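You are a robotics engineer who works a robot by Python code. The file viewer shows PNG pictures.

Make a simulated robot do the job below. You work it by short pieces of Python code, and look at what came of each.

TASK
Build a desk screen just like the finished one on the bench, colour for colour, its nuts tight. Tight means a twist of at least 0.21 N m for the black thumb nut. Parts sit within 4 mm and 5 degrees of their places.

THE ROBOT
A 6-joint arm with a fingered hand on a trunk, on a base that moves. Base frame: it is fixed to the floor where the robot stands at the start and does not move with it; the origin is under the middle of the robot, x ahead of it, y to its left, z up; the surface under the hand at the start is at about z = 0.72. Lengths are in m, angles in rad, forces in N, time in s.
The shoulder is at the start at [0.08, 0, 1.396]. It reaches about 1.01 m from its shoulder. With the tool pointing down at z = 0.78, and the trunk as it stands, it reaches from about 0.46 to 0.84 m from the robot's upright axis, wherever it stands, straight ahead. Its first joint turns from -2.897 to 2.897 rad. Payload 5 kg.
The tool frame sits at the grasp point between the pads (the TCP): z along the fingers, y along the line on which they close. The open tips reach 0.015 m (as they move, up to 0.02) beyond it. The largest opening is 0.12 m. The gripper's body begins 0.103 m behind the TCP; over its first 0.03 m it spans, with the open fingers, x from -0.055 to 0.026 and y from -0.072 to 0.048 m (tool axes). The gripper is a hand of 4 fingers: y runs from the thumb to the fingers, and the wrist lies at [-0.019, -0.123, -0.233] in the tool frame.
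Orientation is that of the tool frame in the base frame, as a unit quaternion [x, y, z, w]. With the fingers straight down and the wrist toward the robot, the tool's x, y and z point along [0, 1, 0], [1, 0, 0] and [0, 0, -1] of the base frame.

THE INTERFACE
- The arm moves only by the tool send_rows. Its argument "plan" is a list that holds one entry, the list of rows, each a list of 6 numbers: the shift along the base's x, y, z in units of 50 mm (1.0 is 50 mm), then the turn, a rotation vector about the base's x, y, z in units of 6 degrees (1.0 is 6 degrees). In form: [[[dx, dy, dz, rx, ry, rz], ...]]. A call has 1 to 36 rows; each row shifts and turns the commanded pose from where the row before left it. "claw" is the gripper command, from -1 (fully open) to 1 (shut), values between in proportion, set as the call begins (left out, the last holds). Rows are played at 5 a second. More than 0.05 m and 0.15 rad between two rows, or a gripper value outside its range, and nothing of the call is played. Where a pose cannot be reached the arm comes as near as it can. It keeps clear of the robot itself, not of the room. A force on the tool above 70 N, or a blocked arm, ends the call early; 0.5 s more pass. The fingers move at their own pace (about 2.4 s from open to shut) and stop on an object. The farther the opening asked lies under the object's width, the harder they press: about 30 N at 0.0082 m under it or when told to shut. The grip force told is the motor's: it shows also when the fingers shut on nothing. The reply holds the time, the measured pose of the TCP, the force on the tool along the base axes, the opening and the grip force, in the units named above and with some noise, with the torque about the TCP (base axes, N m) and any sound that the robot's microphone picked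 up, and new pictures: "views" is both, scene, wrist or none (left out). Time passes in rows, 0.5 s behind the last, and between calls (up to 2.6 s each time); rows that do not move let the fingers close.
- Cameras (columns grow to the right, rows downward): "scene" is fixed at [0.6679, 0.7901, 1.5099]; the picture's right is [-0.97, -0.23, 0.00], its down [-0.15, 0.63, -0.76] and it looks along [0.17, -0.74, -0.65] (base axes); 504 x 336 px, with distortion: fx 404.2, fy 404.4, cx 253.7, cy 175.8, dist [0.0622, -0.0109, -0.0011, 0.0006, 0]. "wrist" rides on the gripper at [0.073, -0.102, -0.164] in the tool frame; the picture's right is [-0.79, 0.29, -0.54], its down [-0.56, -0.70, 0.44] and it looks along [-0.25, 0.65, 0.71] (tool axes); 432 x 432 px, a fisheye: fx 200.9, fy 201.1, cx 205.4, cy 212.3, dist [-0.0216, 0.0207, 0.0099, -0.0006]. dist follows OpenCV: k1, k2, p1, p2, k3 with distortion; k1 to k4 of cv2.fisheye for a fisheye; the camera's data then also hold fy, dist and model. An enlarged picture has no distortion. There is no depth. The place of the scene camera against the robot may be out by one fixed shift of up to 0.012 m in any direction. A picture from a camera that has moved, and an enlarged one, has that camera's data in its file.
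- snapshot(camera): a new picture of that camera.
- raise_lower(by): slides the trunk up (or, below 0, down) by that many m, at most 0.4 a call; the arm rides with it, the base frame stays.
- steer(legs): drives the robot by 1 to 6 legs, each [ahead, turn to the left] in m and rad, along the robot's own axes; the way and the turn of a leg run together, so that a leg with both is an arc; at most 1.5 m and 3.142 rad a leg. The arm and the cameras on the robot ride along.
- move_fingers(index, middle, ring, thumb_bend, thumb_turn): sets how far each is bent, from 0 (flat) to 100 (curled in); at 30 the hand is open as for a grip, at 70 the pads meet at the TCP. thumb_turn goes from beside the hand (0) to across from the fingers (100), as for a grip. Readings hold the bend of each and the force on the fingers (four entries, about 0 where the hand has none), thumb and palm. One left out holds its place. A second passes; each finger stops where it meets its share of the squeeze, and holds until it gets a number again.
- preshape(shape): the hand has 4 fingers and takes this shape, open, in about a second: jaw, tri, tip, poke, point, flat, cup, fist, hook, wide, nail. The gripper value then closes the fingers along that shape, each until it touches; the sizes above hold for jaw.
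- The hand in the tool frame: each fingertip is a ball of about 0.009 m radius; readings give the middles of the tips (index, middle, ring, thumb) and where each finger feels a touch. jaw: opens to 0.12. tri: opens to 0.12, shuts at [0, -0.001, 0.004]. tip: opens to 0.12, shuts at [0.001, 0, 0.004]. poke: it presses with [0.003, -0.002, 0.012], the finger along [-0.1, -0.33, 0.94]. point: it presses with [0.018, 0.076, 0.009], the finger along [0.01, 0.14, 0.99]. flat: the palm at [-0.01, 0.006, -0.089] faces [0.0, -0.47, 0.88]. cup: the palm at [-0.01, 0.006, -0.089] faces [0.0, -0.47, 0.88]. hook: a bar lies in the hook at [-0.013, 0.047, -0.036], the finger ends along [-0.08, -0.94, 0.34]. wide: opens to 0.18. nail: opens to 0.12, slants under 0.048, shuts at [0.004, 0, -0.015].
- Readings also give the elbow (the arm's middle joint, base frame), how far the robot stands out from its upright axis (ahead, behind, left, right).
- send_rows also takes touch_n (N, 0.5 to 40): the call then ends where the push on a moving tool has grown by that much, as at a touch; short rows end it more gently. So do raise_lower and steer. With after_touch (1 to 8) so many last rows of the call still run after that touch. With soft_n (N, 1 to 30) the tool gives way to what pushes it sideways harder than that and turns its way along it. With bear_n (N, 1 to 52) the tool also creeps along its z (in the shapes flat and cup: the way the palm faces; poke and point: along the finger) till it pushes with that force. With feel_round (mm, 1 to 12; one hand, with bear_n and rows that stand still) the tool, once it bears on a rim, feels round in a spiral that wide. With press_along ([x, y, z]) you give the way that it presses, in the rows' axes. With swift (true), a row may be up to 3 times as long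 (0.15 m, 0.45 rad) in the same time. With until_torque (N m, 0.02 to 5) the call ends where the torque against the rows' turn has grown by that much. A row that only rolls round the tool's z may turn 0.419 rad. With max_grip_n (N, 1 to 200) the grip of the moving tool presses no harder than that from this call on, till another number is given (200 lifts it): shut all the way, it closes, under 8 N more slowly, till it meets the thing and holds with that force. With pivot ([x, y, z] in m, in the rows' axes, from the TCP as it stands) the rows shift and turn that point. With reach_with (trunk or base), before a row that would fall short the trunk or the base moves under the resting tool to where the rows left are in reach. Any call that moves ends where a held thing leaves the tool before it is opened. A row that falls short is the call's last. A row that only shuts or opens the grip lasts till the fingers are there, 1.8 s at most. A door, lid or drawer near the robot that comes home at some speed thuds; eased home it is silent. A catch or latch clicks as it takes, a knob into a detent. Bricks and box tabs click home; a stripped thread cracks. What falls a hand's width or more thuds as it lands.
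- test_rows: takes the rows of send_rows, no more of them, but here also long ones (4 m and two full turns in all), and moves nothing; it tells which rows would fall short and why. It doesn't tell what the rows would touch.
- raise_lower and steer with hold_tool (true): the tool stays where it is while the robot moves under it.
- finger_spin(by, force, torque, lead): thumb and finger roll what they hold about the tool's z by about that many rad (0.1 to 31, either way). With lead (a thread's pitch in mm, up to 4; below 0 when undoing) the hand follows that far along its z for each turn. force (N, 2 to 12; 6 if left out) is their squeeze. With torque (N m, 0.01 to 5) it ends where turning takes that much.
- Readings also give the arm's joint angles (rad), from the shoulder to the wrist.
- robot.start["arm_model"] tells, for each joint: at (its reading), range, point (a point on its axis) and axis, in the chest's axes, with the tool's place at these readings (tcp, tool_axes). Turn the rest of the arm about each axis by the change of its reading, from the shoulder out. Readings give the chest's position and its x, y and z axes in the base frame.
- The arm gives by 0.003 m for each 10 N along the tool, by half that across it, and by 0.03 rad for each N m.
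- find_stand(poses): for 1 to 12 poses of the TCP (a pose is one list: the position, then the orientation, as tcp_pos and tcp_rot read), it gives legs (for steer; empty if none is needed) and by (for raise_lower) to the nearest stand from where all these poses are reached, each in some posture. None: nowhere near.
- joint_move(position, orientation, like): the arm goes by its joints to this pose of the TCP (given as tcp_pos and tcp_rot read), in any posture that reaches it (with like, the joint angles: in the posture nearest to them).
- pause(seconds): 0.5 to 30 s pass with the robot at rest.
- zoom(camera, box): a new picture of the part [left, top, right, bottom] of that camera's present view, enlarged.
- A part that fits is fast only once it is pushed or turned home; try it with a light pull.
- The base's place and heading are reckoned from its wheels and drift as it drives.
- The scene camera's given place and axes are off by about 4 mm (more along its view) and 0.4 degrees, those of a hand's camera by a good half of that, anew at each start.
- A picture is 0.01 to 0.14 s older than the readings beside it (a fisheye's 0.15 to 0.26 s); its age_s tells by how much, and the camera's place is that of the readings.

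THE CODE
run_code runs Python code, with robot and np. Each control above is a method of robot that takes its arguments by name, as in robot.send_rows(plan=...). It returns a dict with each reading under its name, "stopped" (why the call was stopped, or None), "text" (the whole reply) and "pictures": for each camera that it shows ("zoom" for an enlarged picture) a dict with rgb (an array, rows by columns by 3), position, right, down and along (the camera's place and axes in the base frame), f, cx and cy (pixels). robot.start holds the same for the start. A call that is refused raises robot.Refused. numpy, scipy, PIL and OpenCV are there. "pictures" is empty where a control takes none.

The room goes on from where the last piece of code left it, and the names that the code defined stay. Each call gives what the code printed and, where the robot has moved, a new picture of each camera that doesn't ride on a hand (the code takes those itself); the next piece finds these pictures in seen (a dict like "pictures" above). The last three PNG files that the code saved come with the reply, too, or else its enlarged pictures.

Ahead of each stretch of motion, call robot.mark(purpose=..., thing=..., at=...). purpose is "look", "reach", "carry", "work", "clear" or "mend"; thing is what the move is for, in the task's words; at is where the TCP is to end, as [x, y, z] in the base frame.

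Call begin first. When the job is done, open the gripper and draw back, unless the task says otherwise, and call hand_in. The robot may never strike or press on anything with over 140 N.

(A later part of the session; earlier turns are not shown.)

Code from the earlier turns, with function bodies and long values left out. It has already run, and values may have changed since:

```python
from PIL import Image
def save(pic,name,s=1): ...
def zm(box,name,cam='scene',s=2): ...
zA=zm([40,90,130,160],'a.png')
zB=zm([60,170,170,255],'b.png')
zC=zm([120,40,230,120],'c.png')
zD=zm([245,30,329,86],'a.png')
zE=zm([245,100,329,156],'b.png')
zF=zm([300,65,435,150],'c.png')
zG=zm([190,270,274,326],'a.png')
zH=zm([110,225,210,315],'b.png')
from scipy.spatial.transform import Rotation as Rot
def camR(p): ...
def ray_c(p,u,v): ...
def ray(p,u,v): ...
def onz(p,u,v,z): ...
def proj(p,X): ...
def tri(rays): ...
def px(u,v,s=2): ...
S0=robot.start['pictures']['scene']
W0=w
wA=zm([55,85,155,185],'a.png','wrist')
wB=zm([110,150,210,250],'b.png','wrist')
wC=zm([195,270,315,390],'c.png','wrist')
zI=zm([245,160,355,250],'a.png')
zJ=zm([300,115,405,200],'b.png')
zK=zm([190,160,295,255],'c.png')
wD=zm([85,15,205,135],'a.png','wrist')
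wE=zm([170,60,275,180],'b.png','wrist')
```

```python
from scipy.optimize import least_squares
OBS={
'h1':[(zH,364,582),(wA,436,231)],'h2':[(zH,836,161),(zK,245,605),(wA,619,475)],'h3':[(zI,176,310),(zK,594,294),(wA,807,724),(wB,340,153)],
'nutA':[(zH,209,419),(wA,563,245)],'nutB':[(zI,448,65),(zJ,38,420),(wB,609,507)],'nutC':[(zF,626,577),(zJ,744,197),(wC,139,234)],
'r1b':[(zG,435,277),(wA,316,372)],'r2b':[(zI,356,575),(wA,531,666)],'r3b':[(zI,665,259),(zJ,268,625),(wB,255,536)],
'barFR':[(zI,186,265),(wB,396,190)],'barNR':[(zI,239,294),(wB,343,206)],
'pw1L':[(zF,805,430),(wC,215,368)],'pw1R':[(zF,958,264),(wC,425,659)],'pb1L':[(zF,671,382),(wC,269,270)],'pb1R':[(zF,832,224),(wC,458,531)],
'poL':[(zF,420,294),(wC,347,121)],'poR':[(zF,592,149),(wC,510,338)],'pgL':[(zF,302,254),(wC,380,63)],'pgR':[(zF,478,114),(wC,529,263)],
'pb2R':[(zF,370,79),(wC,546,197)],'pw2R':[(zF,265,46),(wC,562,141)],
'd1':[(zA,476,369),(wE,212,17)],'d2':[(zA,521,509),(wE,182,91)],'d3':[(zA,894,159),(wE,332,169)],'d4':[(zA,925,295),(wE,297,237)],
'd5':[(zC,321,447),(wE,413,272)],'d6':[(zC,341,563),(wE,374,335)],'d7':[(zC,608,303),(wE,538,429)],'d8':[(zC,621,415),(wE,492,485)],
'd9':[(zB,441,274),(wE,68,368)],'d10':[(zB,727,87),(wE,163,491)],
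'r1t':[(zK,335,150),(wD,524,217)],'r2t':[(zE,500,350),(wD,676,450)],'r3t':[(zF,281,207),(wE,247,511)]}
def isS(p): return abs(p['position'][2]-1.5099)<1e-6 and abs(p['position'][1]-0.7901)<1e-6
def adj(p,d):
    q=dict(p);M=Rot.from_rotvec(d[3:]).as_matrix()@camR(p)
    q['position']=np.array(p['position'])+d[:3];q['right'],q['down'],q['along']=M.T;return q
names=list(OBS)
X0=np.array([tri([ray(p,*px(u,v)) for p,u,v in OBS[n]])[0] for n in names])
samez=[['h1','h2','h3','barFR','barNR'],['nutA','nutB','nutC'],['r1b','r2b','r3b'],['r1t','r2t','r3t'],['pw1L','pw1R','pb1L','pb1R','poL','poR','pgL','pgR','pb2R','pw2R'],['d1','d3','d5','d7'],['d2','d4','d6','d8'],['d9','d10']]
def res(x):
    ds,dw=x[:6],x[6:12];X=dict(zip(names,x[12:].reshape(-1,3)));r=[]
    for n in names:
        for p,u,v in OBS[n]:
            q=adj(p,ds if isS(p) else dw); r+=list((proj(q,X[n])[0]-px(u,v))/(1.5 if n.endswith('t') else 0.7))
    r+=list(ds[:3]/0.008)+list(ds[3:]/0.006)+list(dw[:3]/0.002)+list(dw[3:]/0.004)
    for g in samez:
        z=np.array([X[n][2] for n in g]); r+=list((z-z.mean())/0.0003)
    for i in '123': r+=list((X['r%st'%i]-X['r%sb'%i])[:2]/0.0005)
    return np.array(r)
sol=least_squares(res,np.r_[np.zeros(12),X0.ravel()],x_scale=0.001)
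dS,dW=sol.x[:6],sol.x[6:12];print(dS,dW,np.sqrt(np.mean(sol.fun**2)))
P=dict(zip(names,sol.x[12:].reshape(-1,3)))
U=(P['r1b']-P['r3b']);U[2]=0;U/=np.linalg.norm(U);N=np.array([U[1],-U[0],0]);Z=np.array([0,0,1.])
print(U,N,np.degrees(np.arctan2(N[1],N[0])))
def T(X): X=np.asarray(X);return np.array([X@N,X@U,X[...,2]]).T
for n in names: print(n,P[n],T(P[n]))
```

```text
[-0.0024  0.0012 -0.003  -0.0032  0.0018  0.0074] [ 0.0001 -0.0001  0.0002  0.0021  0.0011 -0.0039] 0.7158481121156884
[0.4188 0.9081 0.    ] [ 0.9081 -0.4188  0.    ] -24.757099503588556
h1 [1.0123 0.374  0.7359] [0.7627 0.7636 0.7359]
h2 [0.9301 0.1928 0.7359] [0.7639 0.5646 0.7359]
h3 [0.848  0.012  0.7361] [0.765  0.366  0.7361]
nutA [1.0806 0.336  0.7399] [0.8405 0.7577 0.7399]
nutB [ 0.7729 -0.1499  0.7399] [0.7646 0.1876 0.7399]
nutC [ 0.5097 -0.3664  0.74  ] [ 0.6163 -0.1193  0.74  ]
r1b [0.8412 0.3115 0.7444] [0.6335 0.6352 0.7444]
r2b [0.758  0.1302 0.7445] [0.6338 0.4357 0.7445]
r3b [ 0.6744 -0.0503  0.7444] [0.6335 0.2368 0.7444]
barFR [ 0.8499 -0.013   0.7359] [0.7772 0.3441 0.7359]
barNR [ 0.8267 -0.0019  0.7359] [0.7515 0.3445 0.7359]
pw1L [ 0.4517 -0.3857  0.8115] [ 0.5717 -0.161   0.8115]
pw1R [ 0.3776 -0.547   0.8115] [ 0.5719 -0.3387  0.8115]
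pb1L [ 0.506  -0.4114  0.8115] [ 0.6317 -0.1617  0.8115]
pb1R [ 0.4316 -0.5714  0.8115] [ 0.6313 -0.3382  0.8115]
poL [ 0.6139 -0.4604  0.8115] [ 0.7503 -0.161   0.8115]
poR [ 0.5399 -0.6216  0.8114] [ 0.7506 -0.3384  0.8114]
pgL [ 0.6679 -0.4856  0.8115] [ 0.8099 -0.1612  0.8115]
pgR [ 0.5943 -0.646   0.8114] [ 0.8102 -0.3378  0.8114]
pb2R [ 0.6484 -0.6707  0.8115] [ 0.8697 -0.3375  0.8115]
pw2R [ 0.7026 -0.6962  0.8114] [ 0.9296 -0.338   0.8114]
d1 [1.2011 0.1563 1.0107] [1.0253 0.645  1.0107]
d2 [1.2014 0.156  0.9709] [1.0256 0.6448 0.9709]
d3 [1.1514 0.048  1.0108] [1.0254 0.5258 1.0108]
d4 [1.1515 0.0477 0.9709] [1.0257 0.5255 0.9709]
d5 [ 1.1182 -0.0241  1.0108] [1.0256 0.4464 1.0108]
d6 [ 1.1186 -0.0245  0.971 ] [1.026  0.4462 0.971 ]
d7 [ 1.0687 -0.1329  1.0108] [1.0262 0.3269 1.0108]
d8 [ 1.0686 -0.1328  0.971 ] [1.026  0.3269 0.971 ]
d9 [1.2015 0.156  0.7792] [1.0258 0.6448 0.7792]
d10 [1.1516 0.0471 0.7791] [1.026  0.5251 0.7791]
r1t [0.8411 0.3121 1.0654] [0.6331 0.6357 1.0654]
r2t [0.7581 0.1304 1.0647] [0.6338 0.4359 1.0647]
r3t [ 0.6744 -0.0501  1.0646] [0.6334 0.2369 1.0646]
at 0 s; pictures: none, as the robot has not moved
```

```python
def res2(x):
    X=dict(zip(names,x[12:].reshape(-1,3)))
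    e=[(np.linalg.norm(X[a]-X[b])-L)/0.0003 for a,b,L in [('r1b','r3b',0.4),('h1','h3',0.4),('d1','d7',0.32),('d2','d8',0.32)]]
    return np.r_[res(x),e]
sol2=least_squares(res2,sol.x,x_scale=0.001)
dS,dW=sol2.x[:6],sol2.x[6:12];print(dS,dW,np.sqrt(np.mean(sol2.fun**2)))
P=dict(zip(names,sol2.x[12:].reshape(-1,3)))
U=(P['r1b']-P['r3b']);U[2]=0;U/=np.linalg.norm(U);N=np.array([U[1],-U[0],0])
for n in ['h1','h2','h3','nutA','nutB','nutC','r1b','r2b','r3b','r1t','r3t','pw1L','pw1R','pw2R','d1','d9']: print(n,P[n],T(P[n]))
def mS(p,u,v,z): return T(onz(adj(p,dS),*px(u,v),z))
def mW(p,u,v,z): return T(onz(adj(p,dW),*px(u,v),z))
def vert(p,top,bot,z=None,d=None):
    # height between two picture points on one vertical line, bottom at z
    q=adj(p,dS if d is None else d);B=onz(q,*px(*bot),z)
    return tri([ray(q,*px(*top)),(B,Z)])
zt=P['h2'][2]-0.010
print('bar thick',vert(zI,(239,294),(238,315),zt)[0][2]-zt)
print('base thick',vert(zG,(500,585),(505,637),zt)[0][2]-zt, 'rod base',P['r1b'][2]-zt)
print('rail h',vert(zE,(606,577),(606,622),zt)[0][2]-zt)
print('plate h',vert(zE,(318,580),(317,601),zt)[0][2]-zt)
zb=P['r1b'][2]
print('cleat h',vert(zG,(456,357),(459,389),zb)[0][2]-zb)
print('cleats',[mS(zG,u,v,zb) for u,v in [(459,389),(438,374),(571,272),(320,288),(299,273)]])
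print('base corners',[mS(zG,u,v,zb) for u,v in [(96,280),(500,585)]],[mS(zI,u,v,zb) for u,v in [(609,155),(831,262)]])
zp=zt+0.006
print('post bottoms',[mS(zE,u,v,zp) for u,v in [(221,502),(247,513),(270,523),(294,534),(369,476),(391,377),(461,405),(550,258),(616,286),(683,236)]])
B=onz(adj(zE,dS),*px(294,534),zp); t=tri([ray(adj(zD,dS),*px(324,368)),(B,Z)]);print(t); ztop=t[0][2]
print('post1 top',[mS(zD,u,v,ztop) for u,v in [(239,341),(269,349),(296,360),(324,368),(411,320),(387,311),(354,302),(331,292),(304,333),(322,322),(341,329),(322,339),(291,338),(311,346)]])
print('post2 top',[mS(zD,u,v,ztop) for u,v in [(435,233),(519,258),(598,213),(521,188),(518,223)]])
print('post3 top',[mS(zD,u,v,ztop) for u,v in [(613,133),(697,156),(772,116),(694,92),(694,125)]])
zr=zt+0.016
print('rail',[mS(zE,u,v,zr) for u,v in [(554,555),(606,577),(919,320),(865,299),(555,578),(571,586),(573,562),(589,570),(903,293),(916,298)]])
print('table edge',[T(onz(adj(S0,dS),u,v,zt)) for u,v in [(459,101),(22,230),(311,335),(316,59)]], mW(wD,337,522,zt), mW(wD,298,447,zt))
```

```text
[-0.0012  0.0054 -0.0014 -0.0031  0.0017  0.0075] [ 0.0001 -0.0003  0.0001  0.002   0.0011 -0.004 ] 0.7161438620286003
h1 [1.0155 0.3762 0.7332] [0.7646 0.7669 0.7332]
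h2 [0.9328 0.1939 0.7333] [0.7659 0.5668 0.7333]
h3 [0.8502 0.012  0.7334] [0.7671 0.367  0.7334]
nutA [1.0841 0.3379 0.7373] [0.8429 0.7609 0.7373]
nutB [ 0.7748 -0.1506  0.7373] [0.7666 0.1878 0.7373]
nutC [ 0.5102 -0.3683  0.7373] [ 0.6175 -0.1208  0.7373]
r1b [0.8434 0.3131 0.7418] [0.6348 0.6376 0.7418]
r2b [0.7598 0.131  0.7419] [0.6351 0.4371 0.7419]
r3b [ 0.6758 -0.0503  0.7419] [0.6348 0.2374 0.7419]
r1t [0.8433 0.3137 1.0646] [0.6343 0.6381 1.0646]
r3t [ 0.6758 -0.0502  1.0637] [0.6347 0.2375 1.0637]
pw1L [ 0.4519 -0.3878  0.8092] [ 0.5728 -0.1628  0.8092]
pw1R [ 0.3773 -0.5501  0.8091] [ 0.573  -0.3415  0.8091]
pw2R [ 0.7042 -0.7     0.8091] [ 0.9326 -0.3407  0.8091]
d1 [1.2053 0.1572 1.0095] [1.0287 0.6476 1.0095]
d9 [1.2057 0.1568 0.7767] [1.0292 0.6474 0.7767]
bar thick 0.010942064854614797
base thick 0.01707621204417109 rod base 0.018479529293109587
rail h 0.015054333228860406
plate h 0.007116265581974646
cleat h 0.010132616860657029
cleats [array([0.616 , 0.6523, 0.7418]), array([0.621 , 0.6524, 0.7418]), array([0.616 , 0.6214, 0.7418]), array([0.6496, 0.6524, 0.7418]), array([0.6547, 0.6525, 0.7418])]
base corners [array([0.6827, 0.6766, 0.7418]), array([0.5853, 0.6768, 0.7418])] [array([0.6831, 0.1993, 0.7418]), array([0.585 , 0.1998, 0.7418])]
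post bottoms [array([0.9248, 0.1251, 0.7293]), array([0.9159, 0.1247, 0.7293]), array([0.9081, 0.1245, 0.7293]), array([0.8998, 0.1245, 0.7293]), array([0.8999, 0.0892, 0.7293]), array([0.924 , 0.0454, 0.7293]), array([0.9   , 0.0444, 0.7293]), array([ 0.9239, -0.0354,  0.7293]), array([ 0.9   , -0.035 ,  0.7293]), array([ 0.8995, -0.0704,  0.7293])]
(array([ 0.8695, -0.2637,  1.0179]), [0.0003, 0.0003])
post1 top [array([0.9248, 0.1255, 1.0179]), array([0.9166, 0.1246, 1.0179]), array([0.908 , 0.1254, 1.0179]), array([0.9002, 0.1248, 1.0179]), array([0.8998, 0.0904, 1.0179]), array([0.9073, 0.0898, 1.0179]), array([0.9165, 0.0906, 1.0179]), array([0.9242, 0.0895, 1.0179]), array([0.9154, 0.1122, 1.0179]), array([0.9157, 0.1046, 1.0179]), array([0.9099, 0.1049, 1.0179]), array([0.9101, 0.1123, 1.0179]), array([0.9162, 0.1164, 1.0179]), array([0.9098, 0.117 , 1.0179])]
post2 top [array([0.9248, 0.0454, 1.0179]), array([0.9001, 0.0447, 1.0179]), array([0.9002, 0.0101, 1.0179]), array([0.924 , 0.0093, 1.0179]), array([0.9123, 0.0276, 1.0179])]
post3 top [array([ 0.9256, -0.0344,  1.0179]), array([ 0.9006, -0.0354,  1.0179]), array([ 0.8997, -0.0695,  1.0179]), array([ 0.9242, -0.0703,  1.0179]), array([ 0.9122, -0.0518,  1.0179])]
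rail [array([0.8309, 0.0996, 0.7393]), array([0.8143, 0.0992, 0.7393]), array([ 0.8134, -0.0615,  0.7393]), array([ 0.8314, -0.0612,  0.7393]), array([0.8247, 0.1081, 0.7393]), array([0.8193, 0.1084, 0.7393]), array([0.8251, 0.0991, 0.7393]), array([0.8196, 0.0994, 0.7393]), array([ 0.8244, -0.0708,  0.7393]), array([ 0.8201, -0.0709,  0.7393])]
table edge [array([ 0.5126, -0.5516,  0.7233]), array([1.1763, 0.8092, 0.7233]), array([0.4437, 0.594 , 0.7233]), array([ 1.1345, -0.5433,  0.7233])] [0.5133 0.8034 0.7233] [0.5257 0.9239 0.7233]
at 0 s; pictures: none, as the robot has not moved
```

```python
zM=zm([120,285,160,320],'a.png')
zN=zm([440,250,504,336],'b.png')
wF=zm([0,290,130,432],'c.png','wrist')
AM=robot.start['arm_model']
idx=[0,1,3,4,5,6]
Q0=np.array(AM['at'])[idx];PT=np.array(AM['point'])[idx];AX=np.array(AM['axis'])[idx];AX/=np.linalg.norm(AX,axis=1)[:,None];RG=np.array(AM['range'])[idx]
TCP0=np.array(AM['tcp']);RT0=np.array(AM['tool_axes']).T
def fk(q):
    R=np.eye(3);t=np.zeros(3);pts=[];axs=[]
    for i in range(6):
        pts.append(R@PT[i]+t);axs.append(R@AX[i])
        Ri=Rot.from_rotvec(AX[i]*(q[i]-Q0[i])).as_matrix()
        t=t+R@(PT[i]-Ri@PT[i]);R=R@Ri
    return R@TCP0+t,R@RT0,np.array(pts),np.array(axs)
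def ik(p,R,q0,it=60):
    q=np.array(q0,float)
    for k in range(it):
        t,Rc,pts,axs=fk(q)
        e=np.r_[p-t,0.3*Rot.from_matrix(R@Rc.T).as_rotvec()]
        if np.linalg.norm(e)<1e-5:break
        J=np.vstack([np.cross(axs,t-pts).T,0.3*axs.T])
        dq=J.T@np.linalg.solve(J@J.T+1e-5*np.eye(6),e)
        dq*=min(1,0.3/np.abs(dq).max());q=q+dq
    return q,np.linalg.norm(e)
print(np.linalg.norm(PT[2]-PT[1]),np.linalg.norm(PT[4]-PT[2]),RT0.T@(PT[4]-TCP0),RT0.T@(PT[5]-TCP0))
zr=zt+0.016
RL={}
def railfit(name,pts):
    X=np.array(pts);c=X.mean(0);d=(X[0]+X[1]-X[2]-X[3])/2
    RL[name]=(c,np.degrees(np.arctan2(-d[0],d[1])));print(name,c,'yaw',round(RL[name][1],2),'len',round(np.linalg.norm(d),4))
railfit('R1',[mS(zJ,u,v,zr) for u,v in [(29,247),(66,264),(269,95),(235,81)]])
railfit('R2',[mS(zJ,u,v,zr) for u,v in [(181,272),(218,290),(441,129),(407,112)]])
railfit('R3',[mS(zJ,u,v,zr) for u,v in [(372,480),(417,498),(610,297),(570,281)]])
railfit('R4',[mS(zJ,u,v,zr) for u,v in [(563,550),(610,572),(819,371),(777,352)]])
railfit('RB1',[mW(wB,u,v,zr) for u,v in [(443,12),(407,37),(622,323),(660,299)]])
print([mS(zH,u,v,zr) for u,v in [(364,286),(407,312),(765,21)]],mS(zK,139,444,zr),mS(zK,177,469,zr))
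print('sofa',[T(onz(adj(S0,dS),u,v,z)) for u,v,z in [(446,185,0.05),(503,205,0.05),(457,150,0.4)]])
```

```text
0.4089857821489642 0.34207217074763624 [-0.0194 -0.123  -0.233 ] [-0.0194 -0.0808 -0.1771]
R1 [0.8222 0.0191 0.7393] yaw -0.17 len 0.1596
R2 [ 0.7572 -0.0052  0.7393] yaw -5.06 len 0.1608
R3 [0.6377 0.0606 0.7393] yaw 0.0 len 0.1596
R4 [0.5572 0.0528 0.7393] yaw -3.93 len 0.1598
RB1 [0.8428 0.3333 0.7393] yaw 0.27 len 0.1568
[array([0.8438, 0.6998, 0.7393]), array([0.8254, 0.698 , 0.7393]), array([0.8243, 0.5403, 0.7393])] [0.8454 0.539  0.7393] [0.8257 0.5392 0.7393]
sofa [array([ 0.4839, -0.9359,  0.05  ]), array([ 0.2128, -0.9572,  0.05  ]), array([ 0.4766, -0.7415,  0.4   ])]
at 0 s; pictures: a.png, b.png, c.png
```

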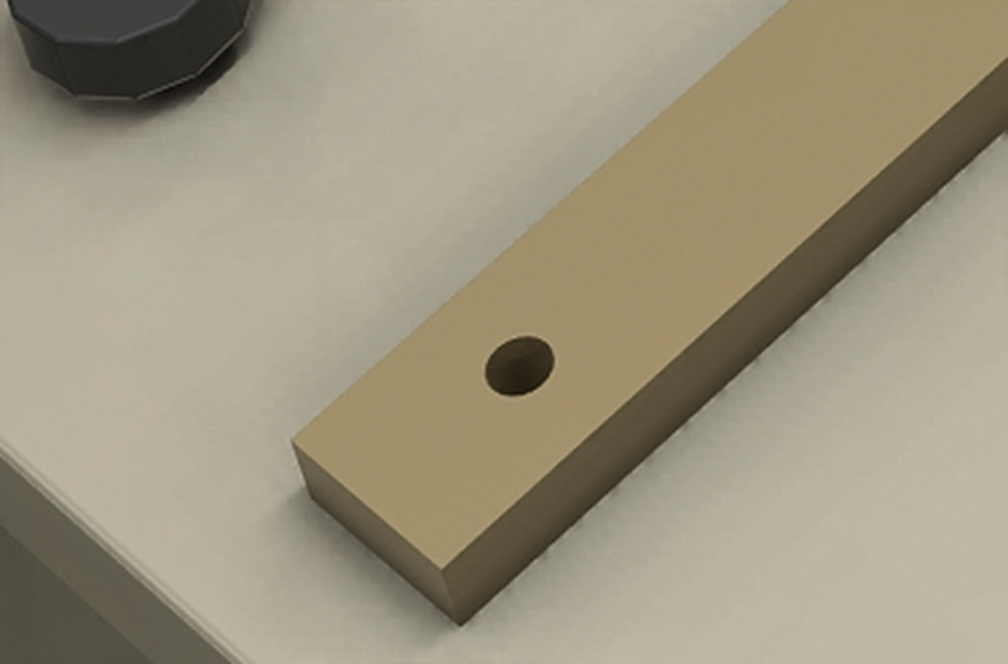

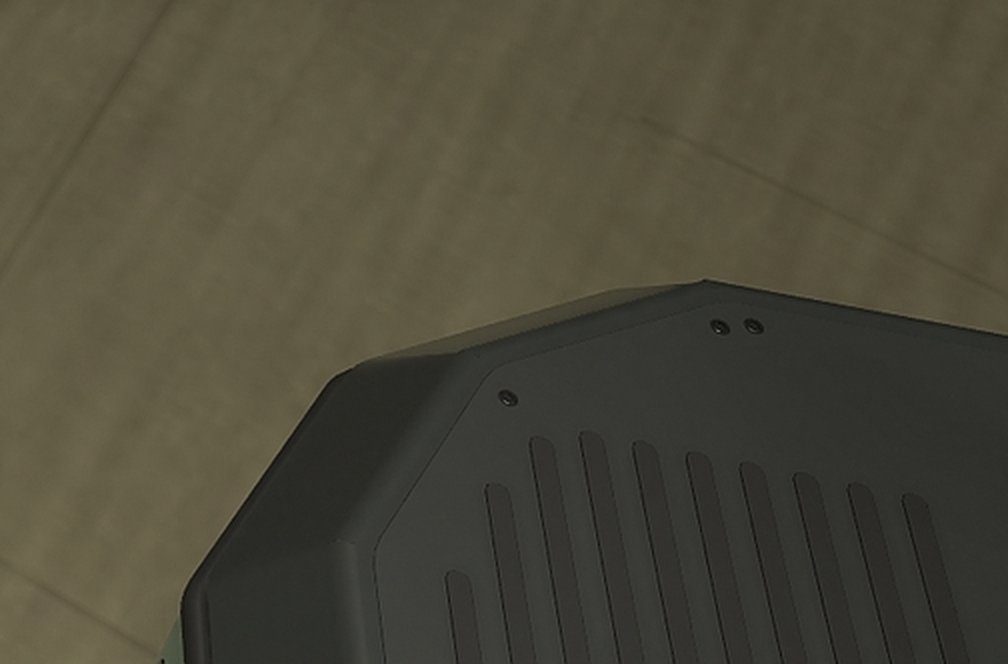

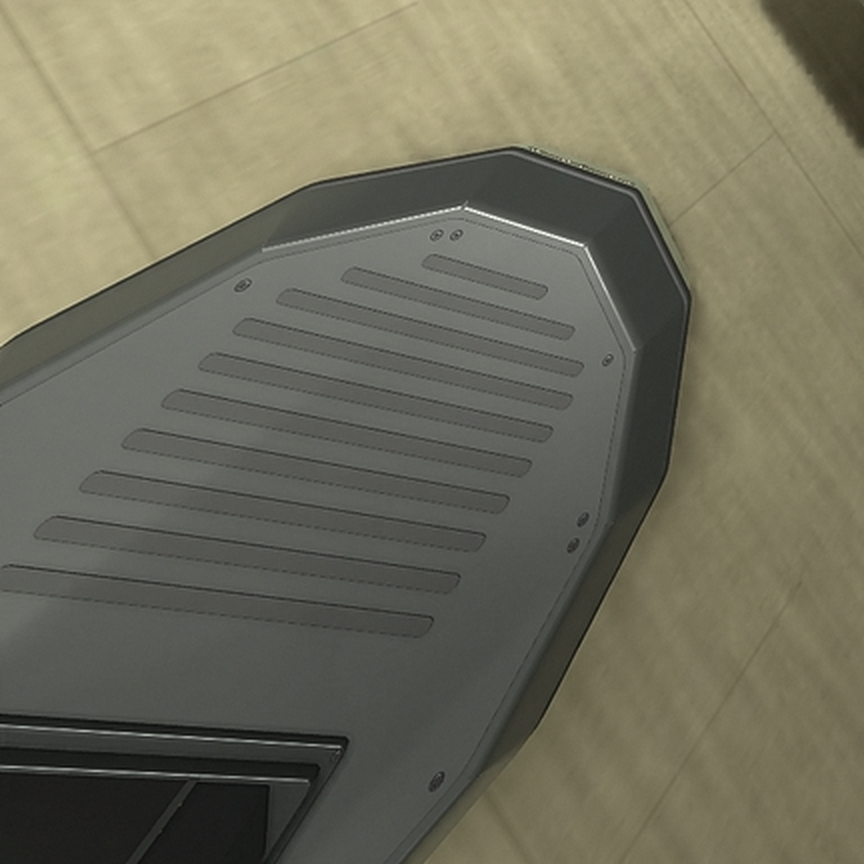

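```python
q=adj(zM,dS);Tp=onz(q,*px(441,568),P['h1'][2]);print('bar thick',Tp[2]-tri([ray(q,*px(459,625)),(Tp,Z)])[0][2])
print([mS(zM,u,v,P['h1'][2]) for u,v in [(291,440),(441,568),(485,372),(554,360)]])
def B(n,u,z): return N*n+U*u+Z*z
RD=np.array([U,N,-Z]).T   # tool down, y along N
def Rz(a): return Rot.from_rotvec([0,0,a]).as_matrix()
def solve(sh,zc,pos,R=RD,head=None):
    # sh=(n,u) of the shoulder; robot heading points at N (self collision not modelled)
    h=np.arctan2(N[1],N[0]) if head is None else head
    Rb=Rz(h);c=B(sh[0],sh[1],zc)-Rb@np.array([0.08,0,0])
    pl=Rb.T@(pos-c);Rl=Rb.T@R
    wr=pl+Rl@np.array([-0.0194,-0.123,-0.233])
    q0=np.array([-np.arctan2(wr[1],wr[0]-0.08),0.6,1.5,0,-1.5,0])
    q,e=ik(pl,Rl,q0)
    _,_,pts,_=fk(q)
    m=np.min(np.minimum(q-RG[:,0],RG[:,1]-q)[[1,2,4]])
    return q,e,m,(Rb@pts.T).T+c
def zrange(sh,n,u,z,R=RD):
    ok=[]
    for zc in np.arange(1.0,1.561,0.04):
        q,e,m,pts=solve(sh,zc,B(n,u,z),R)
        if e<1e-3 and m>0.03 and q[2]>0.25: ok.append(round(zc,2))
    return (ok[0],ok[-1]) if ok else None
tasks=dict(postR=(0.912,-0.0525,0.995),postM=(0.912,0.0275,0.995),postL=(0.912,0.1075,0.995),r3hi=(0.635,0.237,1.34),r2hi=(0.635,0.437,1.34),r1hi=(0.635,0.637,1.34),r3lo=(0.635,0.237,1.01),r2lo=(0.635,0.437,1.01),r1lo=(0.635,0.637,1.01),
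 RB1=(0.843,0.345,0.738),RB2=(0.835,0.63,0.738),bar=(0.766,0.567,0.735),bayRhi=(0.635,0.35,1.12),bayLhi=(0.635,0.55,1.12),bayRlo=(0.635,0.35,0.755),bayLlo=(0.635,0.55,0.755),
 pw1=(0.573,-0.237,0.795),pg=(0.812,-0.237,0.795),pw2=(0.933,-0.237,0.795),R1=(0.822,0.03,0.738),R4=(0.557,0.065,0.738))
for sh in [(0.073,0.034),(0.12,0.2),(0.12,0.0),(0.15,0.35)]:
    print(sh,{k:zrange(sh,*v) for k,v in tasks.items()})
```

```text
bar thick 0.01157663725247482
[array([0.7771, 0.7888, 0.7332]), array([0.7515, 0.7886, 0.7332]), array([0.7669, 0.7697, 0.7332]), array([0.7621, 0.7639, 0.7332])]
(0.073, 0.034) {'postR': (np.float64(1.04), np.float64(1.4)), 'postM': (np.float64(1.0), np.float64(1.44)), 'postL': (np.float64(1.04), np.float64(1.44)), 'r3hi': None, 'r2hi': (np.float64(1.52), np.float64(1.56)), 'r1hi': (np.float64(1.4), np.float64(1.56)), 'r3lo': (np.float64(1.32), np.float64(1.56)), 'r2lo': (np.float64(1.2), np.float64(1.56)), 'r1lo': (np.float64(1.08), np.float64(1.4)), 'RB1': (np.float64(1.0), np.float64(1.2)), 'RB2': None, 'bar': None, 'bayRhi': (np.float64(1.36), np.float64(1.56)), 'bayLhi': (np.float64(1.0), np.float64(1.56)), 'bayRlo': (np.float64(1.0), np.float64(1.52)), 'bayLlo': (np.float64(1.0), np.float64(1.32)), 'pw1': (np.float64(1.12), np.float64(1.56)), 'pg': (np.float64(1.0), np.float64(1.32)), 'pw2': None, 'R1': (np.float64(1.0), np.float64(1.36)), 'R4': (np.float64(1.08), np.float64(1.56))}
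(0.12, 0.2) {'postR': (np.float64(1.04), np.float64(1.4)), 'postM': (np.float64(1.0), np.float64(1.48)), 'postL': (np.float64(1.0), np.float64(1.52)), 'r3hi': None, 'r2hi': None, 'r1hi': (np.float64(1.56), np.float64(1.56)), 'r3lo': (np.float64(1.36), np.float64(1.56)), 'r2lo': (np.float64(1.32), np.float64(1.56)), 'r1lo': (np.float64(1.24), np.float64(1.56)), 'RB1': (np.float64(1.0), np.float64(1.4)), 'RB2': (np.float64(1.0), np.float64(1.16)), 'bar': (np.float64(1.0), np.float64(1.36)), 'bayRhi': (np.float64(1.44), np.float64(1.56)), 'bayLhi': (np.float64(1.4), np.float64(1.56)), 'bayRlo': (np.float64(1.08), np.float64(1.56)), 'bayLlo': (np.float64(1.04), np.float64(1.52)), 'pw1': (np.float64(1.08), np.float64(1.52)), 'pg': (np.float64(1.0), np.float64(1.2)), 'pw2': None, 'R1': (np.float64(1.0), np.float64(1.4)), 'R4': (np.float64(1.12), np.float64(1.56))}
(0.12, 0.0) {'postR': (np.float64(1.0), np.float64(1.56)), 'postM': (np.float64(1.0), np.float64(1.56)), 'postL': (np.float64(1.0), np.float64(1.52)), 'r3hi': None, 'r2hi': (np.float64(1.56), np.float64(1.56)), 'r1hi': (np.float64(1.44), np.float64(1.56)), 'r3lo': (np.float64(1.32), np.float64(1.56)), 'r2lo': (np.float64(1.24), np.float64(1.56)), 'r1lo': (np.float64(1.08), np.float64(1.4)), 'RB1': (np.float64(1.0), np.float64(1.28)), 'RB2': None, 'bar': None, 'bayRhi': (np.float64(1.4), np.float64(1.56)), 'bayLhi': (np.float64(1.0), np.float64(1.56)), 'bayRlo': (np.float64(1.04), np.float64(1.52)), 'bayLlo': (np.float64(1.0), np.float64(1.32)), 'pw1': (np.float64(1.16), np.float64(1.56)), 'pg': (np.float64(1.0), np.float64(1.44)), 'pw2': (np.float64(1.0), np.float64(1.16)), 'R1': (np.float64(1.0), np.float64(1.44)), 'R4': (np.float64(1.12), np.float64(1.56))}
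(0.15, 0.35) {'postR': None, 'postM': (np.float64(1.04), np.float64(1.4)), 'postL': (np.float64(1.0), np.float64(1.52)), 'r3hi': None, 'r2hi': None, 'r1hi': None, 'r3lo': (np.float64(1.36), np.float64(1.56)), 'r2lo': (np.float64(1.36), np.float64(1.56)), 'r1lo': (np.float64(1.36), np.float64(1.56)), 'RB1': (np.float64(1.0), np.float64(1.44)), 'RB2': (np.float64(1.0), np.float64(1.36)), 'bar': (np.float64(1.0), np.float64(1.48)), 'bayRhi': (np.float64(1.48), np.float64(1.56)), 'bayLhi': (np.float64(1.48), np.float64(1.56)), 'bayRlo': (np.float64(1.12), np.float64(1.56)), 'bayLlo': (np.float64(1.12), np.float64(1.56)), 'pw1': (np.float64(1.0), np.float64(1.32)), 'pg': None, 'pw2': None, 'R1': (np.float64(1.0), np.float64(1.32)), 'R4': (np.float64(1.12), np.float64(1.56))}
at 0 s; pictures: none, as the robot has not moved
```

```python
def Rroll(deg): return Rot.from_rotvec(N*np.radians(deg)).as_matrix()@RD
print('wrist for roll +30',T(Rroll(30)@np.array([-0.0194,-0.123,-0.233])))
L1,L2=0.409,0.342
def quick(sh,zc,n,u,z,R):
    # closed form: elbow bend and wrist pitch (rad), elbow and wrist in (n,u,z)
    Rt=np.array([N,U,Z])@R
    W=np.array([n,u,z])+Rt@np.array([-0.0194,-0.123,-0.233]);a=Rt@np.array([0,0.6018,0.7987])
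    S=np.array([sh[0],sh[1],zc]);d=W-S;D=np.linalg.norm(d)
    if D>L1+L2: return None
    h=d[:2]/np.linalg.norm(d[:2]);el=np.arctan2(d[2],np.linalg.norm(d[:2]))
    a1=np.arccos((L1**2+D*D-L2**2)/(2*L1*D));E=S+L1*np.r_[h*np.cos(el-a1),np.sin(el-a1)]
    f=(W-E)/L2;return np.arccos(np.clip((E-S)@f/L1,-1,1)),np.arccos(f@a),E,W
q,e,m,pts=solve((0.12,0.0),1.4,B(0.635,0.35,1.12));print(q,T(pts),quick((0.12,0),1.4,0.635,0.35,1.12,RD))
def zr2(sh,n,u,z,R=RD,mg=0.05):
    ok=[round(float(zc),2) for zc in np.arange(1.0,1.551,0.01) if (r:=quick(sh,zc,n,u,z,R)) is not None and r[0]>0.3 and r[0]<2.5 and r[1]<2.007-mg]
    return (ok[0],ok[-1]) if ok else None
for roll in [-45,-30,-15,0,15,30,45]:
    R=Rroll(roll);good=[]
    for sn in np.arange(0.0,0.22,0.02):
        for su in np.arange(-0.2,0.5,0.04):
            pk=[zr2((sn,su),0.912,u,0.985,R) for u in(-0.0525,0.0275,0.1075)]
            pl=[zr2((sn,su),0.635,u,z,R) for u in(0.237,0.437,0.637) for z in (1.33,1.0)]
            if all(pk) and all(pl): good.append((round(float(sn),2),round(float(su),2)))
    print(roll,good)
```

```text
wrist for roll +30 [-0.123  -0.1333  0.1921]
[-0.7004  0.6601  1.8473 -0.4308 -1.9505  0.424 ] [[0.1199 0.0001 1.5051]
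 [0.1199 0.0001 1.4001]
 [0.3342 0.1806 1.1022]
 [0.4074 0.2423 1.1669]
 [0.512  0.3305 1.353 ]
 [0.5542 0.3306 1.2971]] (np.float64(1.6390359813926594), np.float64(1.847378839264551), array([0.3343, 0.1807, 1.1022]), array([0.512 , 0.3306, 1.353 ]))
-45 [(0.06, 0.2), (0.06, 0.24), (0.08, 0.2), (0.08, 0.24), (0.08, 0.28), (0.1, 0.2), (0.1, 0.24), (0.1, 0.28), (0.1, 0.32), (0.1, 0.36), (0.12, 0.16), (0.12, 0.2), (0.12, 0.24), (0.12, 0.28), (0.12, 0.32), (0.12, 0.36), (0.12, 0.4)]
-30 [(0.06, 0.16), (0.08, 0.16), (0.08, 0.2), (0.08, 0.24)]
-15 []
0 [(0.06, 0.04)]
15 [(0.06, 0.0), (0.08, -0.04), (0.08, 0.0), (0.08, 0.04), (0.1, -0.04), (0.1, 0.0)]
30 [(0.06, -0.08), (0.08, -0.08), (0.08, -0.04), (0.08, 0.0), (0.1, -0.08), (0.1, -0.04), (0.1, 0.0), (0.1, 0.04), (0.1, 0.08), (0.12, -0.12), (0.12, -0.08), (0.12, -0.04), (0.12, 0.0), (0.12, 0.04), (0.12, 0.08), (0.12, 0.12), (0.14, -0.12), (0.14, -0.08), (0.14, -0.04), (0.14, 0.0), (0.14, 0.04), (0.14, 0.08), (0.16, -0.12), (0.16, -0.08), (0.16, -0.04), (0.16, 0.0), (0.16, 0.04), (0.18, -0.16), (0.18, -0.12), (0.18, -0.08), (0.18, -0.04), (0.2, -0.16), (0.2, -0.12), (0.2, -0.08)]
45 [(0.06, -0.12), (0.08, -0.12), (0.08, -0.08), (0.08, -0.04), (0.1, -0.12), (0.1, -0.08), (0.1, -0.04), (0.1, 0.0), (0.1, 0.04), (0.12, -0.16), (0.12, -0.12), (0.12, -0.08), (0.12, -0.04), (0.12, 0.0), (0.12, 0.04), (0.12, 0.08), (0.14, -0.16), (0.14, -0.12), (0.14, -0.08), (0.14, -0.04), (0.14, 0.0), (0.14, 0.04), (0.14, 0.08), (0.14, 0.12), (0.16, -0.16), (0.16, -0.12), (0.16, -0.08), (0.16, -0.04), (0.16, 0.0), (0.16, 0.04), (0.16, 0.08), (0.16, 0.12), (0.16, 0.16), (0.18, -0.2), (0.18, -0.16), (0.18, -0.12), (0.18, -0.08), (0.18, -0.04), (0.18, 0.0), (0.18, 0.04), (0.18, 0.08), (0.18, 0.12), (0.18, 0.16), (0.2, -0.2), (0.2, -0.16), (0.2, -0.12),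 (0.2, -0.08), (0.2, -0.04), (0.2, 0.0), (0.2, 0.04), (0.2, 0.08), (0.2, 0.12), (0.2, 0.16), (0.2, 0.2)]
at 0 s; pictures: none, as the robot has not moved
```

```python
def quick(sh,zc,n,u,z,R):
    Rt=np.array([N,U,Z])@R
    W=np.array([n,u,z])+Rt@np.array([-0.0194,-0.123,-0.233]);a=Rt@np.array([0,0.6018,0.7987])
    S=np.array([sh[0],sh[1],zc]);d=W-S;D=np.linalg.norm(d)
    if D>L1+L2: return None
    h=d[:2]/np.linalg.norm(d[:2]);el=np.arctan2(d[2],np.linalg.norm(d[:2]))
    a1=np.arccos((L1**2+D*D-L2**2)/(2*L1*D));E=S+L1*np.r_[h*np.cos(el-a1),np.sin(el-a1)]
    f=(W-E)/L2;ef=np.arctan2(f[2],f[:2]@h)+0.1135;fa=np.r_[h*np.cos(ef),np.sin(ef)]
    return np.arccos(np.clip((E-S)@f/L1,-1,1)),np.arccos(fa@a),E,W
print(quick((0.12,0),1.4,0.635,0.35,1.12,RD)[:2])
def zr2(sh,n,u,z,R=RD,mg=0.04):
    ok=[round(float(zc),2) for zc in np.arange(1.0,1.551,0.01) if (r:=quick(sh,zc,n,u,z,R)) is not None and 0.25<r[0]<2.3 and r[1]<2.007-mg]
    return (ok[0],ok[-1]) if ok else None
for roll in [-60,-45,-30,-15,0,15,30,45]:
    R=Rroll(roll);good=[]
    for sn in np.arange(0.0,0.18,0.02):
        for su in np.arange(-0.2,0.5,0.04):
            pk=[zr2((sn,su),0.912,u,0.985,R) for u in(-0.0525,0.0275,0.1075)]
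            if not all(pk): continue
            pl=[zr2((sn,su),0.635,u,z,R) for u in(0.237,0.437,0.637) for z in (1.33,1.0)]
            if all(pl): good.append((round(float(sn),2),round(float(su),2)))
    print(roll,good)
```

```text
(np.float64(1.6390359813926594), np.float64(1.9508994634482169))
-60 [(0.06, 0.24), (0.06, 0.28), (0.08, 0.24), (0.08, 0.28), (0.08, 0.32), (0.08, 0.36), (0.1, 0.24), (0.1, 0.28), (0.1, 0.32), (0.1, 0.36), (0.1, 0.4), (0.12, 0.2), (0.12, 0.24), (0.12, 0.28), (0.12, 0.32), (0.12, 0.36), (0.12, 0.4), (0.12, 0.44), (0.14, 0.2), (0.14, 0.36), (0.14, 0.4), (0.14, 0.44), (0.14, 0.48), (0.16, 0.44), (0.16, 0.48)]
-45 [(0.06, 0.2), (0.06, 0.24), (0.08, 0.2), (0.08, 0.24), (0.08, 0.28), (0.08, 0.32), (0.1, 0.2), (0.1, 0.24), (0.1, 0.28), (0.1, 0.32)]
-30 []
-15 []
0 []
15 []
30 [(0.06, -0.08), (0.06, -0.04), (0.08, -0.08), (0.08, -0.04), (0.08, 0.0), (0.08, 0.04), (0.1, -0.08), (0.1, -0.04), (0.1, 0.0), (0.1, 0.04), (0.12, -0.12), (0.12, -0.08), (0.12, -0.04), (0.14, -0.12), (0.14, -0.08), (0.16, -0.12)]
45 [(0.06, -0.12), (0.06, -0.08), (0.08, -0.12), (0.08, -0.08), (0.08, -0.04), (0.1, -0.16), (0.1, -0.12), (0.1, -0.08), (0.1, -0.04), (0.1, 0.0), (0.1, 0.04), (0.12, -0.16), (0.12, -0.12), (0.12, -0.08), (0.12, -0.04), (0.12, 0.0), (0.12, 0.04), (0.12, 0.08), (0.14, -0.16), (0.14, -0.12), (0.14, -0.08), (0.14, -0.04), (0.14, 0.0), (0.14, 0.04), (0.14, 0.08), (0.14, 0.12), (0.16, -0.16), (0.16, -0.12), (0.16, -0.08), (0.16, -0.04), (0.16, 0.0), (0.16, 0.04), (0.16, 0.08), (0.16, 0.12), (0.16, 0.16)]
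at 0 s; pictures: none, as the robot has not moved
```

```python
sh0=T(np.array([0.0805,0.0008,0]))[:2];print(sh0)
for roll in [20,25,30,35,40,45]:
    R=Rroll(roll)
    print(roll,[zr2(sh0,0.912,u,0.985,R) for u in(-0.0525,0.0275,0.1075)],[zr2(sh0,0.635,u,z,R) for u in(0.237,0.437,0.637) for z in (1.33,1.0)])
from PIL import ImageDraw
st=robot.start;Rs=Rot.from_quat(st['tcp_rot']).as_matrix();ts=np.array(st['tcp_pos'])
im=Image.fromarray(W0['rgb']).resize((864,864),Image.LANCZOS);dr=ImageDraw.Draw(im)
def dot(dr,uv,c,s=2,r=3):
    x,y=(uv[0]+.5)*s-.5,(uv[1]+.5)*s-.5;dr.ellipse([x-r,y-r,x+r,y+r],outline=c,fill=c)
for roll,c in [(0,'red'),(30,'blue'),(45,'magenta'),(-45,'orange')]:
    d=Rroll(roll).T@(-Z)
    for s in np.arange(0,0.261,0.052): dot(dr,proj(W0,ts+Rs@(d*s))[0],c)
for t in st['fingertips']: dot(dr,proj(W0,ts+Rs@np.array(t))[0],'yellow')
im.save('a.png')
```

```text
[0.0728 0.0344]
20 [(1.11, 1.28), (1.03, 1.37), (1.0, 1.4)] [None, (1.24, 1.55), (1.03, 1.55), (1.14, 1.55), (1.22, 1.55), (1.0, 1.54)]
25 [(1.16, 1.22), (1.03, 1.35), (1.0, 1.38)] [(1.55, 1.55), (1.22, 1.55), (1.01, 1.55), (1.12, 1.55), (1.18, 1.55), (1.0, 1.55)]
30 [None, (1.03, 1.32), (1.0, 1.37)] [(1.53, 1.55), (1.2, 1.55), (1.0, 1.55), (1.09, 1.55), (1.15, 1.55), (1.0, 1.55)]
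35 [None, (1.04, 1.29), (1.0, 1.35)] [(1.5, 1.55), (1.17, 1.55), (1.0, 1.55), (1.06, 1.55), (1.12, 1.55), (1.0, 1.55)]
40 [None, (1.04, 1.26), (1.0, 1.33)] [(1.47, 1.55), (1.14, 1.55), (1.0, 1.55), (1.02, 1.55), (1.09, 1.55), (1.0, 1.55)]
45 [None, (1.05, 1.22), (1.0, 1.31)] [(1.43, 1.55), (1.1, 1.55), (1.0, 1.55), (1.0, 1.55), (1.06, 1.55), (1.0, 1.55)]
at 0 s; pictures: a.png
```

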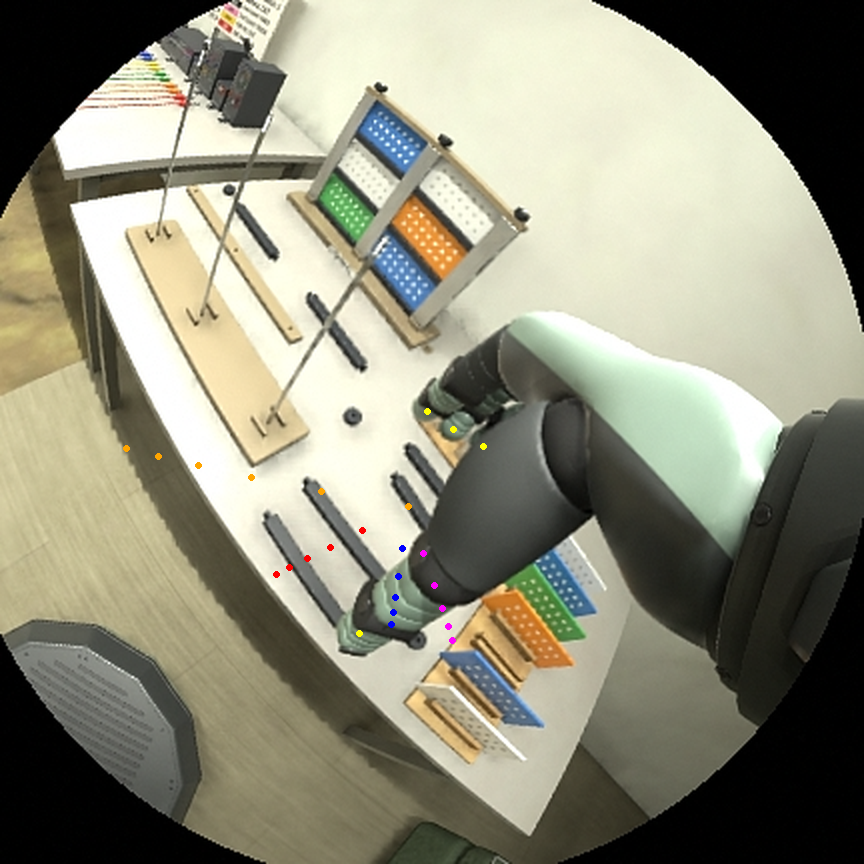

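```python
from scipy.spatial.transform import Slerp
last=dict(robot.start)
def pose(r=None):
    r=last if r is None else r
    return np.array(r['tcp_pos'],float),Rot.from_quat(r['tcp_rot']).as_matrix()
def cl(w): return float(np.clip(1-2*w/0.12,-1,1))
def mkrows(wps,start=None,v=0.045,wv=0.12,rad=0.04,ease=True):
    p0,R0=pose() if start is None else start
    ps=[p0];Rs=[R0]
    for p,R in wps: ps.append(np.array(p,float));Rs.append(Rs[-1] if R is None else R)
    ps=np.array(ps);rs=Rot.from_matrix(Rs)
    seg=np.array([max(np.linalg.norm(ps[i+1]-ps[i])/v,(rs[i+1]*rs[i].inv()).magnitude()/wv,1e-3) for i in range(len(ps)-1)])
    s=np.r_[0,np.cumsum(seg)];sl=Slerp(s,rs)
    lin=lambda t:np.array([np.interp(t,s,ps[:,k]) for k in range(3)])
    def at(t):
        for i in range(1,len(ps)-1):
            a=min(rad/max(np.linalg.norm(ps[i]-ps[i-1]),1e-6),0.5)*seg[i-1];b=min(rad/max(np.linalg.norm(ps[i+1]-ps[i]),1e-6),0.5)*seg[i]
            if s[i]-a<t<s[i]+b:
                k=(t-s[i]+a)/(2*a) if t<s[i] else .5+(t-s[i])/(2*b)
                return (1-k)**2*lin(s[i]-a)+2*k*(1-k)*ps[i]+k*k*lin(s[i]+b)
        return lin(t)
    n=max(1,int(np.ceil(s[-1]-1e-6)))
    if ease and s[-1]>1.5:
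        n+=2;w=np.ones(n);w[0]=w[-1]=0.3;w[1]=w[-2]=0.7
    else: w=np.ones(n)
    ts=np.minimum(np.cumsum(w)/w.sum()*s[-1],s[-1]);rows=[];pp,rp=p0,rs[0]
    for t in ts:
        p,r=at(t),sl(t);rows.append([float(x) for x in np.r_[(p-pp)/0.05,(r*rp.inv()).as_rotvec()/np.radians(6)]]);pp,rp=p,r
    return rows
def ang(R):
    # lean about N, U and yaw about Z (deg) relative to the plain downward pose
    return np.degrees(T(Rot.from_matrix(R@RD.T).as_rotvec()))
def rep(r,full=False):
    global last
    last=r;p,R=pose()
    print('t',r['t'],'nuz',T(p),'ang',ang(R).round(2),'F',T(np.array(r['wrist_force'])).round(1),'Tq',T(np.array(r['ft_torque'])).round(2),'w',r['gripper_width'],'ff',r['finger_force'],r['finger forces'],'zc',r['chest position'][2],'stop',r['stopped'])
    known=('t:','tcp_','wrist_force','ft_torque','gripper_width','finger_force','shape','bend','finger forces','fingertips','joint angles','elbow','trunk travel','robot x','stands out','chest')
    for l in r['text'].split('\n'):
        if full or (l.strip() and not l.startswith(known)): print('  |',l)
    return r
def rows_(rows,**k): return rep(robot.send_rows(plan=[rows],**k))
def go(wps,v=0.045,wv=0.12,rad=0.04,still=0,start=None,ease=True,**k):
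    return rows_(mkrows(wps,start,v,wv,rad,ease)+[[0]*6]*still,**k)
def mark(purpose,thing,at): robot.mark(purpose=purpose,thing=thing,at=[float(x) for x in at])
R15=Rroll(15)
print([zr2(sh0,0.912,-0.0525,z,R15) for z in(0.99,1.06)],[zr2(sh0,0.635,0.437,z,R15) for z in(1.335,1.0)],[zr2(sh0,0.635,0.637,z,R15) for z in(1.335,1.0)])
pre=B(0.905,-0.0525,1.06)
rows=mkrows([(pre+Z*0.10,R15)])
print(len(rows),robot.test_rows(plan=[rows])['text'])
```

```text
[(1.09, 1.33), (1.16, 1.4)] [(1.05, 1.55), (1.16, 1.55)] [(1.26, 1.55), (1.0, 1.51)]
12 every row is in reach
fingertips at the last pose, as now bent (base frame): [[0.865, -0.447, 1.158], [0.857, -0.466, 1.151], [0.848, -0.487, 1.15], [0.737, -0.397, 1.157]]
at 0 s; pictures: scene
```

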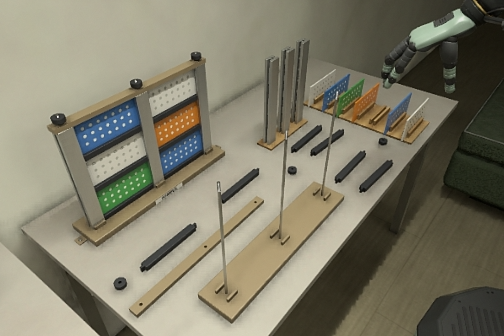

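```python
mark('reach','post',B(0.912,-0.0525,0.99))
r=rep(robot.preshape(shape='tri'),True)
r=go([(pre+Z*0.10,R15)],claw=cl(0.06))
r=rep(robot.raise_lower(by=-0.10),True)
def look(cam='wrist'):
    r=robot.snapshot(camera=cam);return r['pictures'][cam]
W1=look();save(W1,'a.png',2)
zO=zm([240,0,360,90],'b.png')
```

```text
t 0.9 nuz [0.5105 0.0758 1.0494] ang [-0.04  0.16 24.76] F [ 0.7 -0.2 -0.1] Tq [ 0.   -0.01  0.02] w 0.1183 ff 0.0 [0.0, 0.0, 0.1, 0.0, 0.1, 0.0] zc 1.3961 stop None
  | t: 0.9
  | tcp_pos: [0.4953, -0.145, 1.0494]
  | tcp_rot: [0.707, 0.707, -0.001, -0.001]
  | wrist_force: [0.5, -0.5, -0.1]
  | ft_torque: [0.0, -0.01, 0.02]
  | gripper_width: 0.1183
  | finger_force: 0.0
  | shape: tri
  | bend: [31.0, 30.0, 94.0, 30.0, 97.0]
  | finger forces: [0.0, 0.0, 0.1, 0.0, 0.1, 0.0]
  | fingertips: [[0.0114, 0.068, 0.0042], [-0.0111, 0.0683, 0.0043], [-0.0331, -0.0078, -0.063], [-0.0001, -0.0702, 0.0016]]
  | joint angles: [0.51, 0.227, 0.0, 2.382, 0.33, -2.005, -0.278]
  | elbow: [0.195, -0.0637, 1.0086]
  | trunk travel left (down, up): [-0.676, 0.164]
  | robot x, y, heading: [-0.0002, 0.0039, -0.0]
  | stands out: [0.587, 0.296, 0.338, 0.338]
  | chest position: [0.0005, 0.0007, 1.3961]
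  | chest axes: [[1.0, 0.0, 0.0], [0.0, 1.0, 0.0001], [0.0, -0.0001, 1.0]]
t 4.0 nuz [ 0.9026 -0.0522  1.1581] ang [14.96 -0.29  0.22] F [ 0.9  0.7 -0.2] Tq [ 0.01 -0.    0.01] w 0.0601 ff 0.0 [0.1, 0.0, 0.1, 0.0, 0.0, 0.0] zc 1.3961 stop None
  | joints allow a turn about the tool's z of: [0.873, -0.349]
t 5.8 nuz [ 0.9036 -0.0529  1.0587] ang [14.85 -0.23  0.31] F [ 0.2  0.4 -0.2] Tq [ 0.02 -0.   -0.03] w 0.0601 ff 0.1 [0.0, 0.0, 0.0, 0.0, 0.1, 0.0] zc 1.2971 stop None
  | t: 5.8
  | tcp_pos: [0.7984, -0.4265, 1.0587]
  | tcp_rot: [0.834, 0.537, 0.11, -0.068]
  | wrist_force: [0.4, 0.3, -0.2]
  | ft_torque: [0.02, -0.01, -0.03]
  | gripper_width: 0.0601
  | finger_force: 0.1
  | shape: tri
  | bend: [50.0, 50.0, 95.0, 50.0, 100.0]
  | finger forces: [0.0, 0.0, 0.0, 0.0, 0.1, 0.0]
  | fingertips: [[0.0108, 0.0388, 0.0047], [-0.0109, 0.0386, 0.0041], [-0.033, -0.0078, -0.0664], [0.0005, -0.0394, 0.0023]]
  | joint angles: [0.661, 1.218, 0.0, 0.719, 0.356, -1.337, -0.12]
  | elbow: [0.3913, -0.2444, 1.1933]
  | trunk travel left (down, up): [-0.576, 0.264]
  | robot x, y, heading: [-0.0002, 0.0039, -0.0]
  | stands out: [0.868, 0.296, 0.338, 0.516]
  | chest position: [-0.0011, 0.0002, 1.2971]
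  | chest axes: [[1.0, 0.0, 0.0002], [0.0, 1.0, 0.0001], [-0.0002, -0.0001, 1.0]]
at 6 s; pictures: scene, a.png, b.png
```

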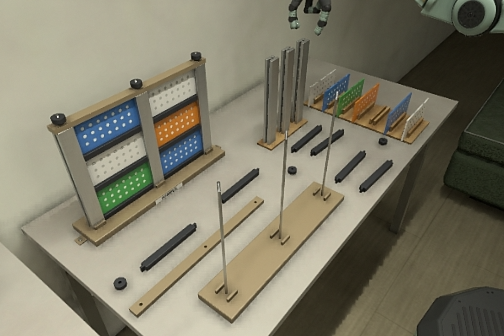

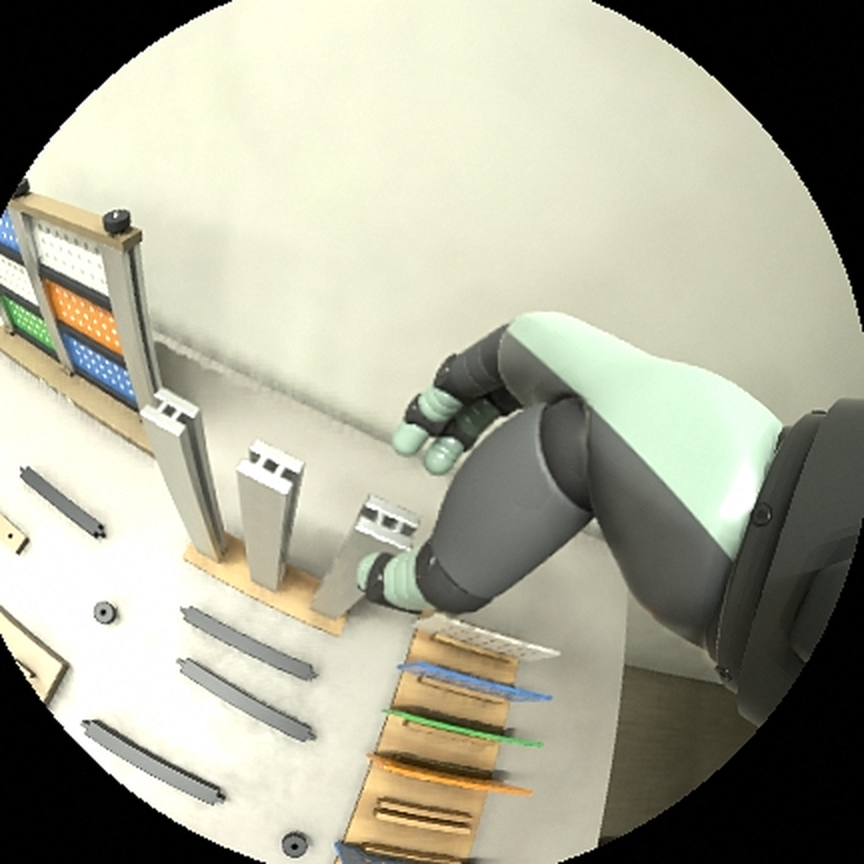

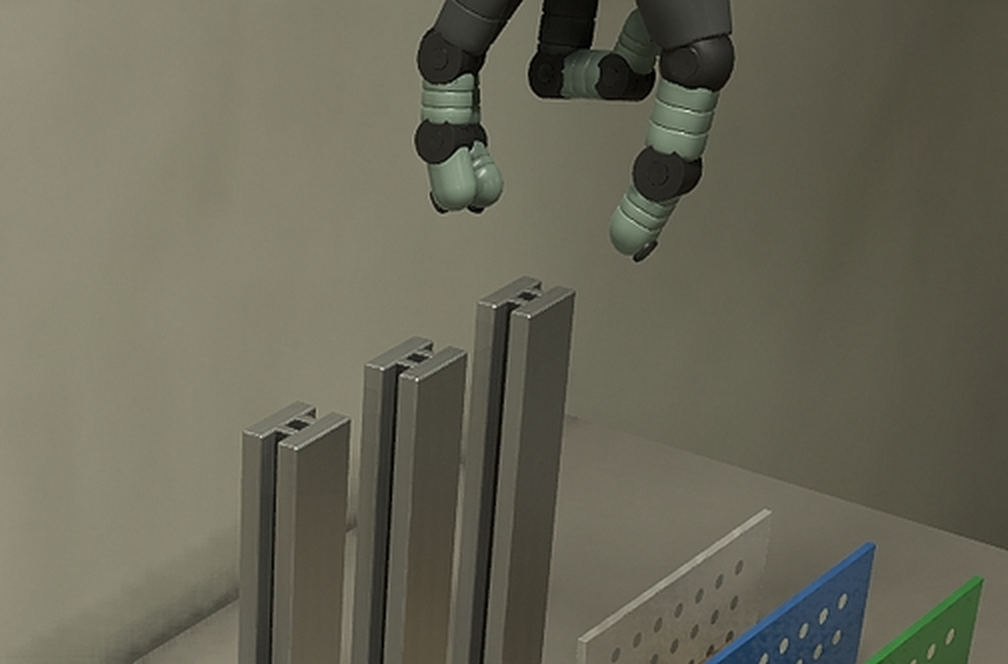

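```python
w1a=zm([60,185,220,290],'a.png','wrist')
w1b=zm([0,85,80,215],'b.png','wrist')
w1c=zm([130,300,290,432],'c.png','wrist')
r1=dict(last)
```

```text
at 6 s; pictures: a.png, b.png, c.png
```

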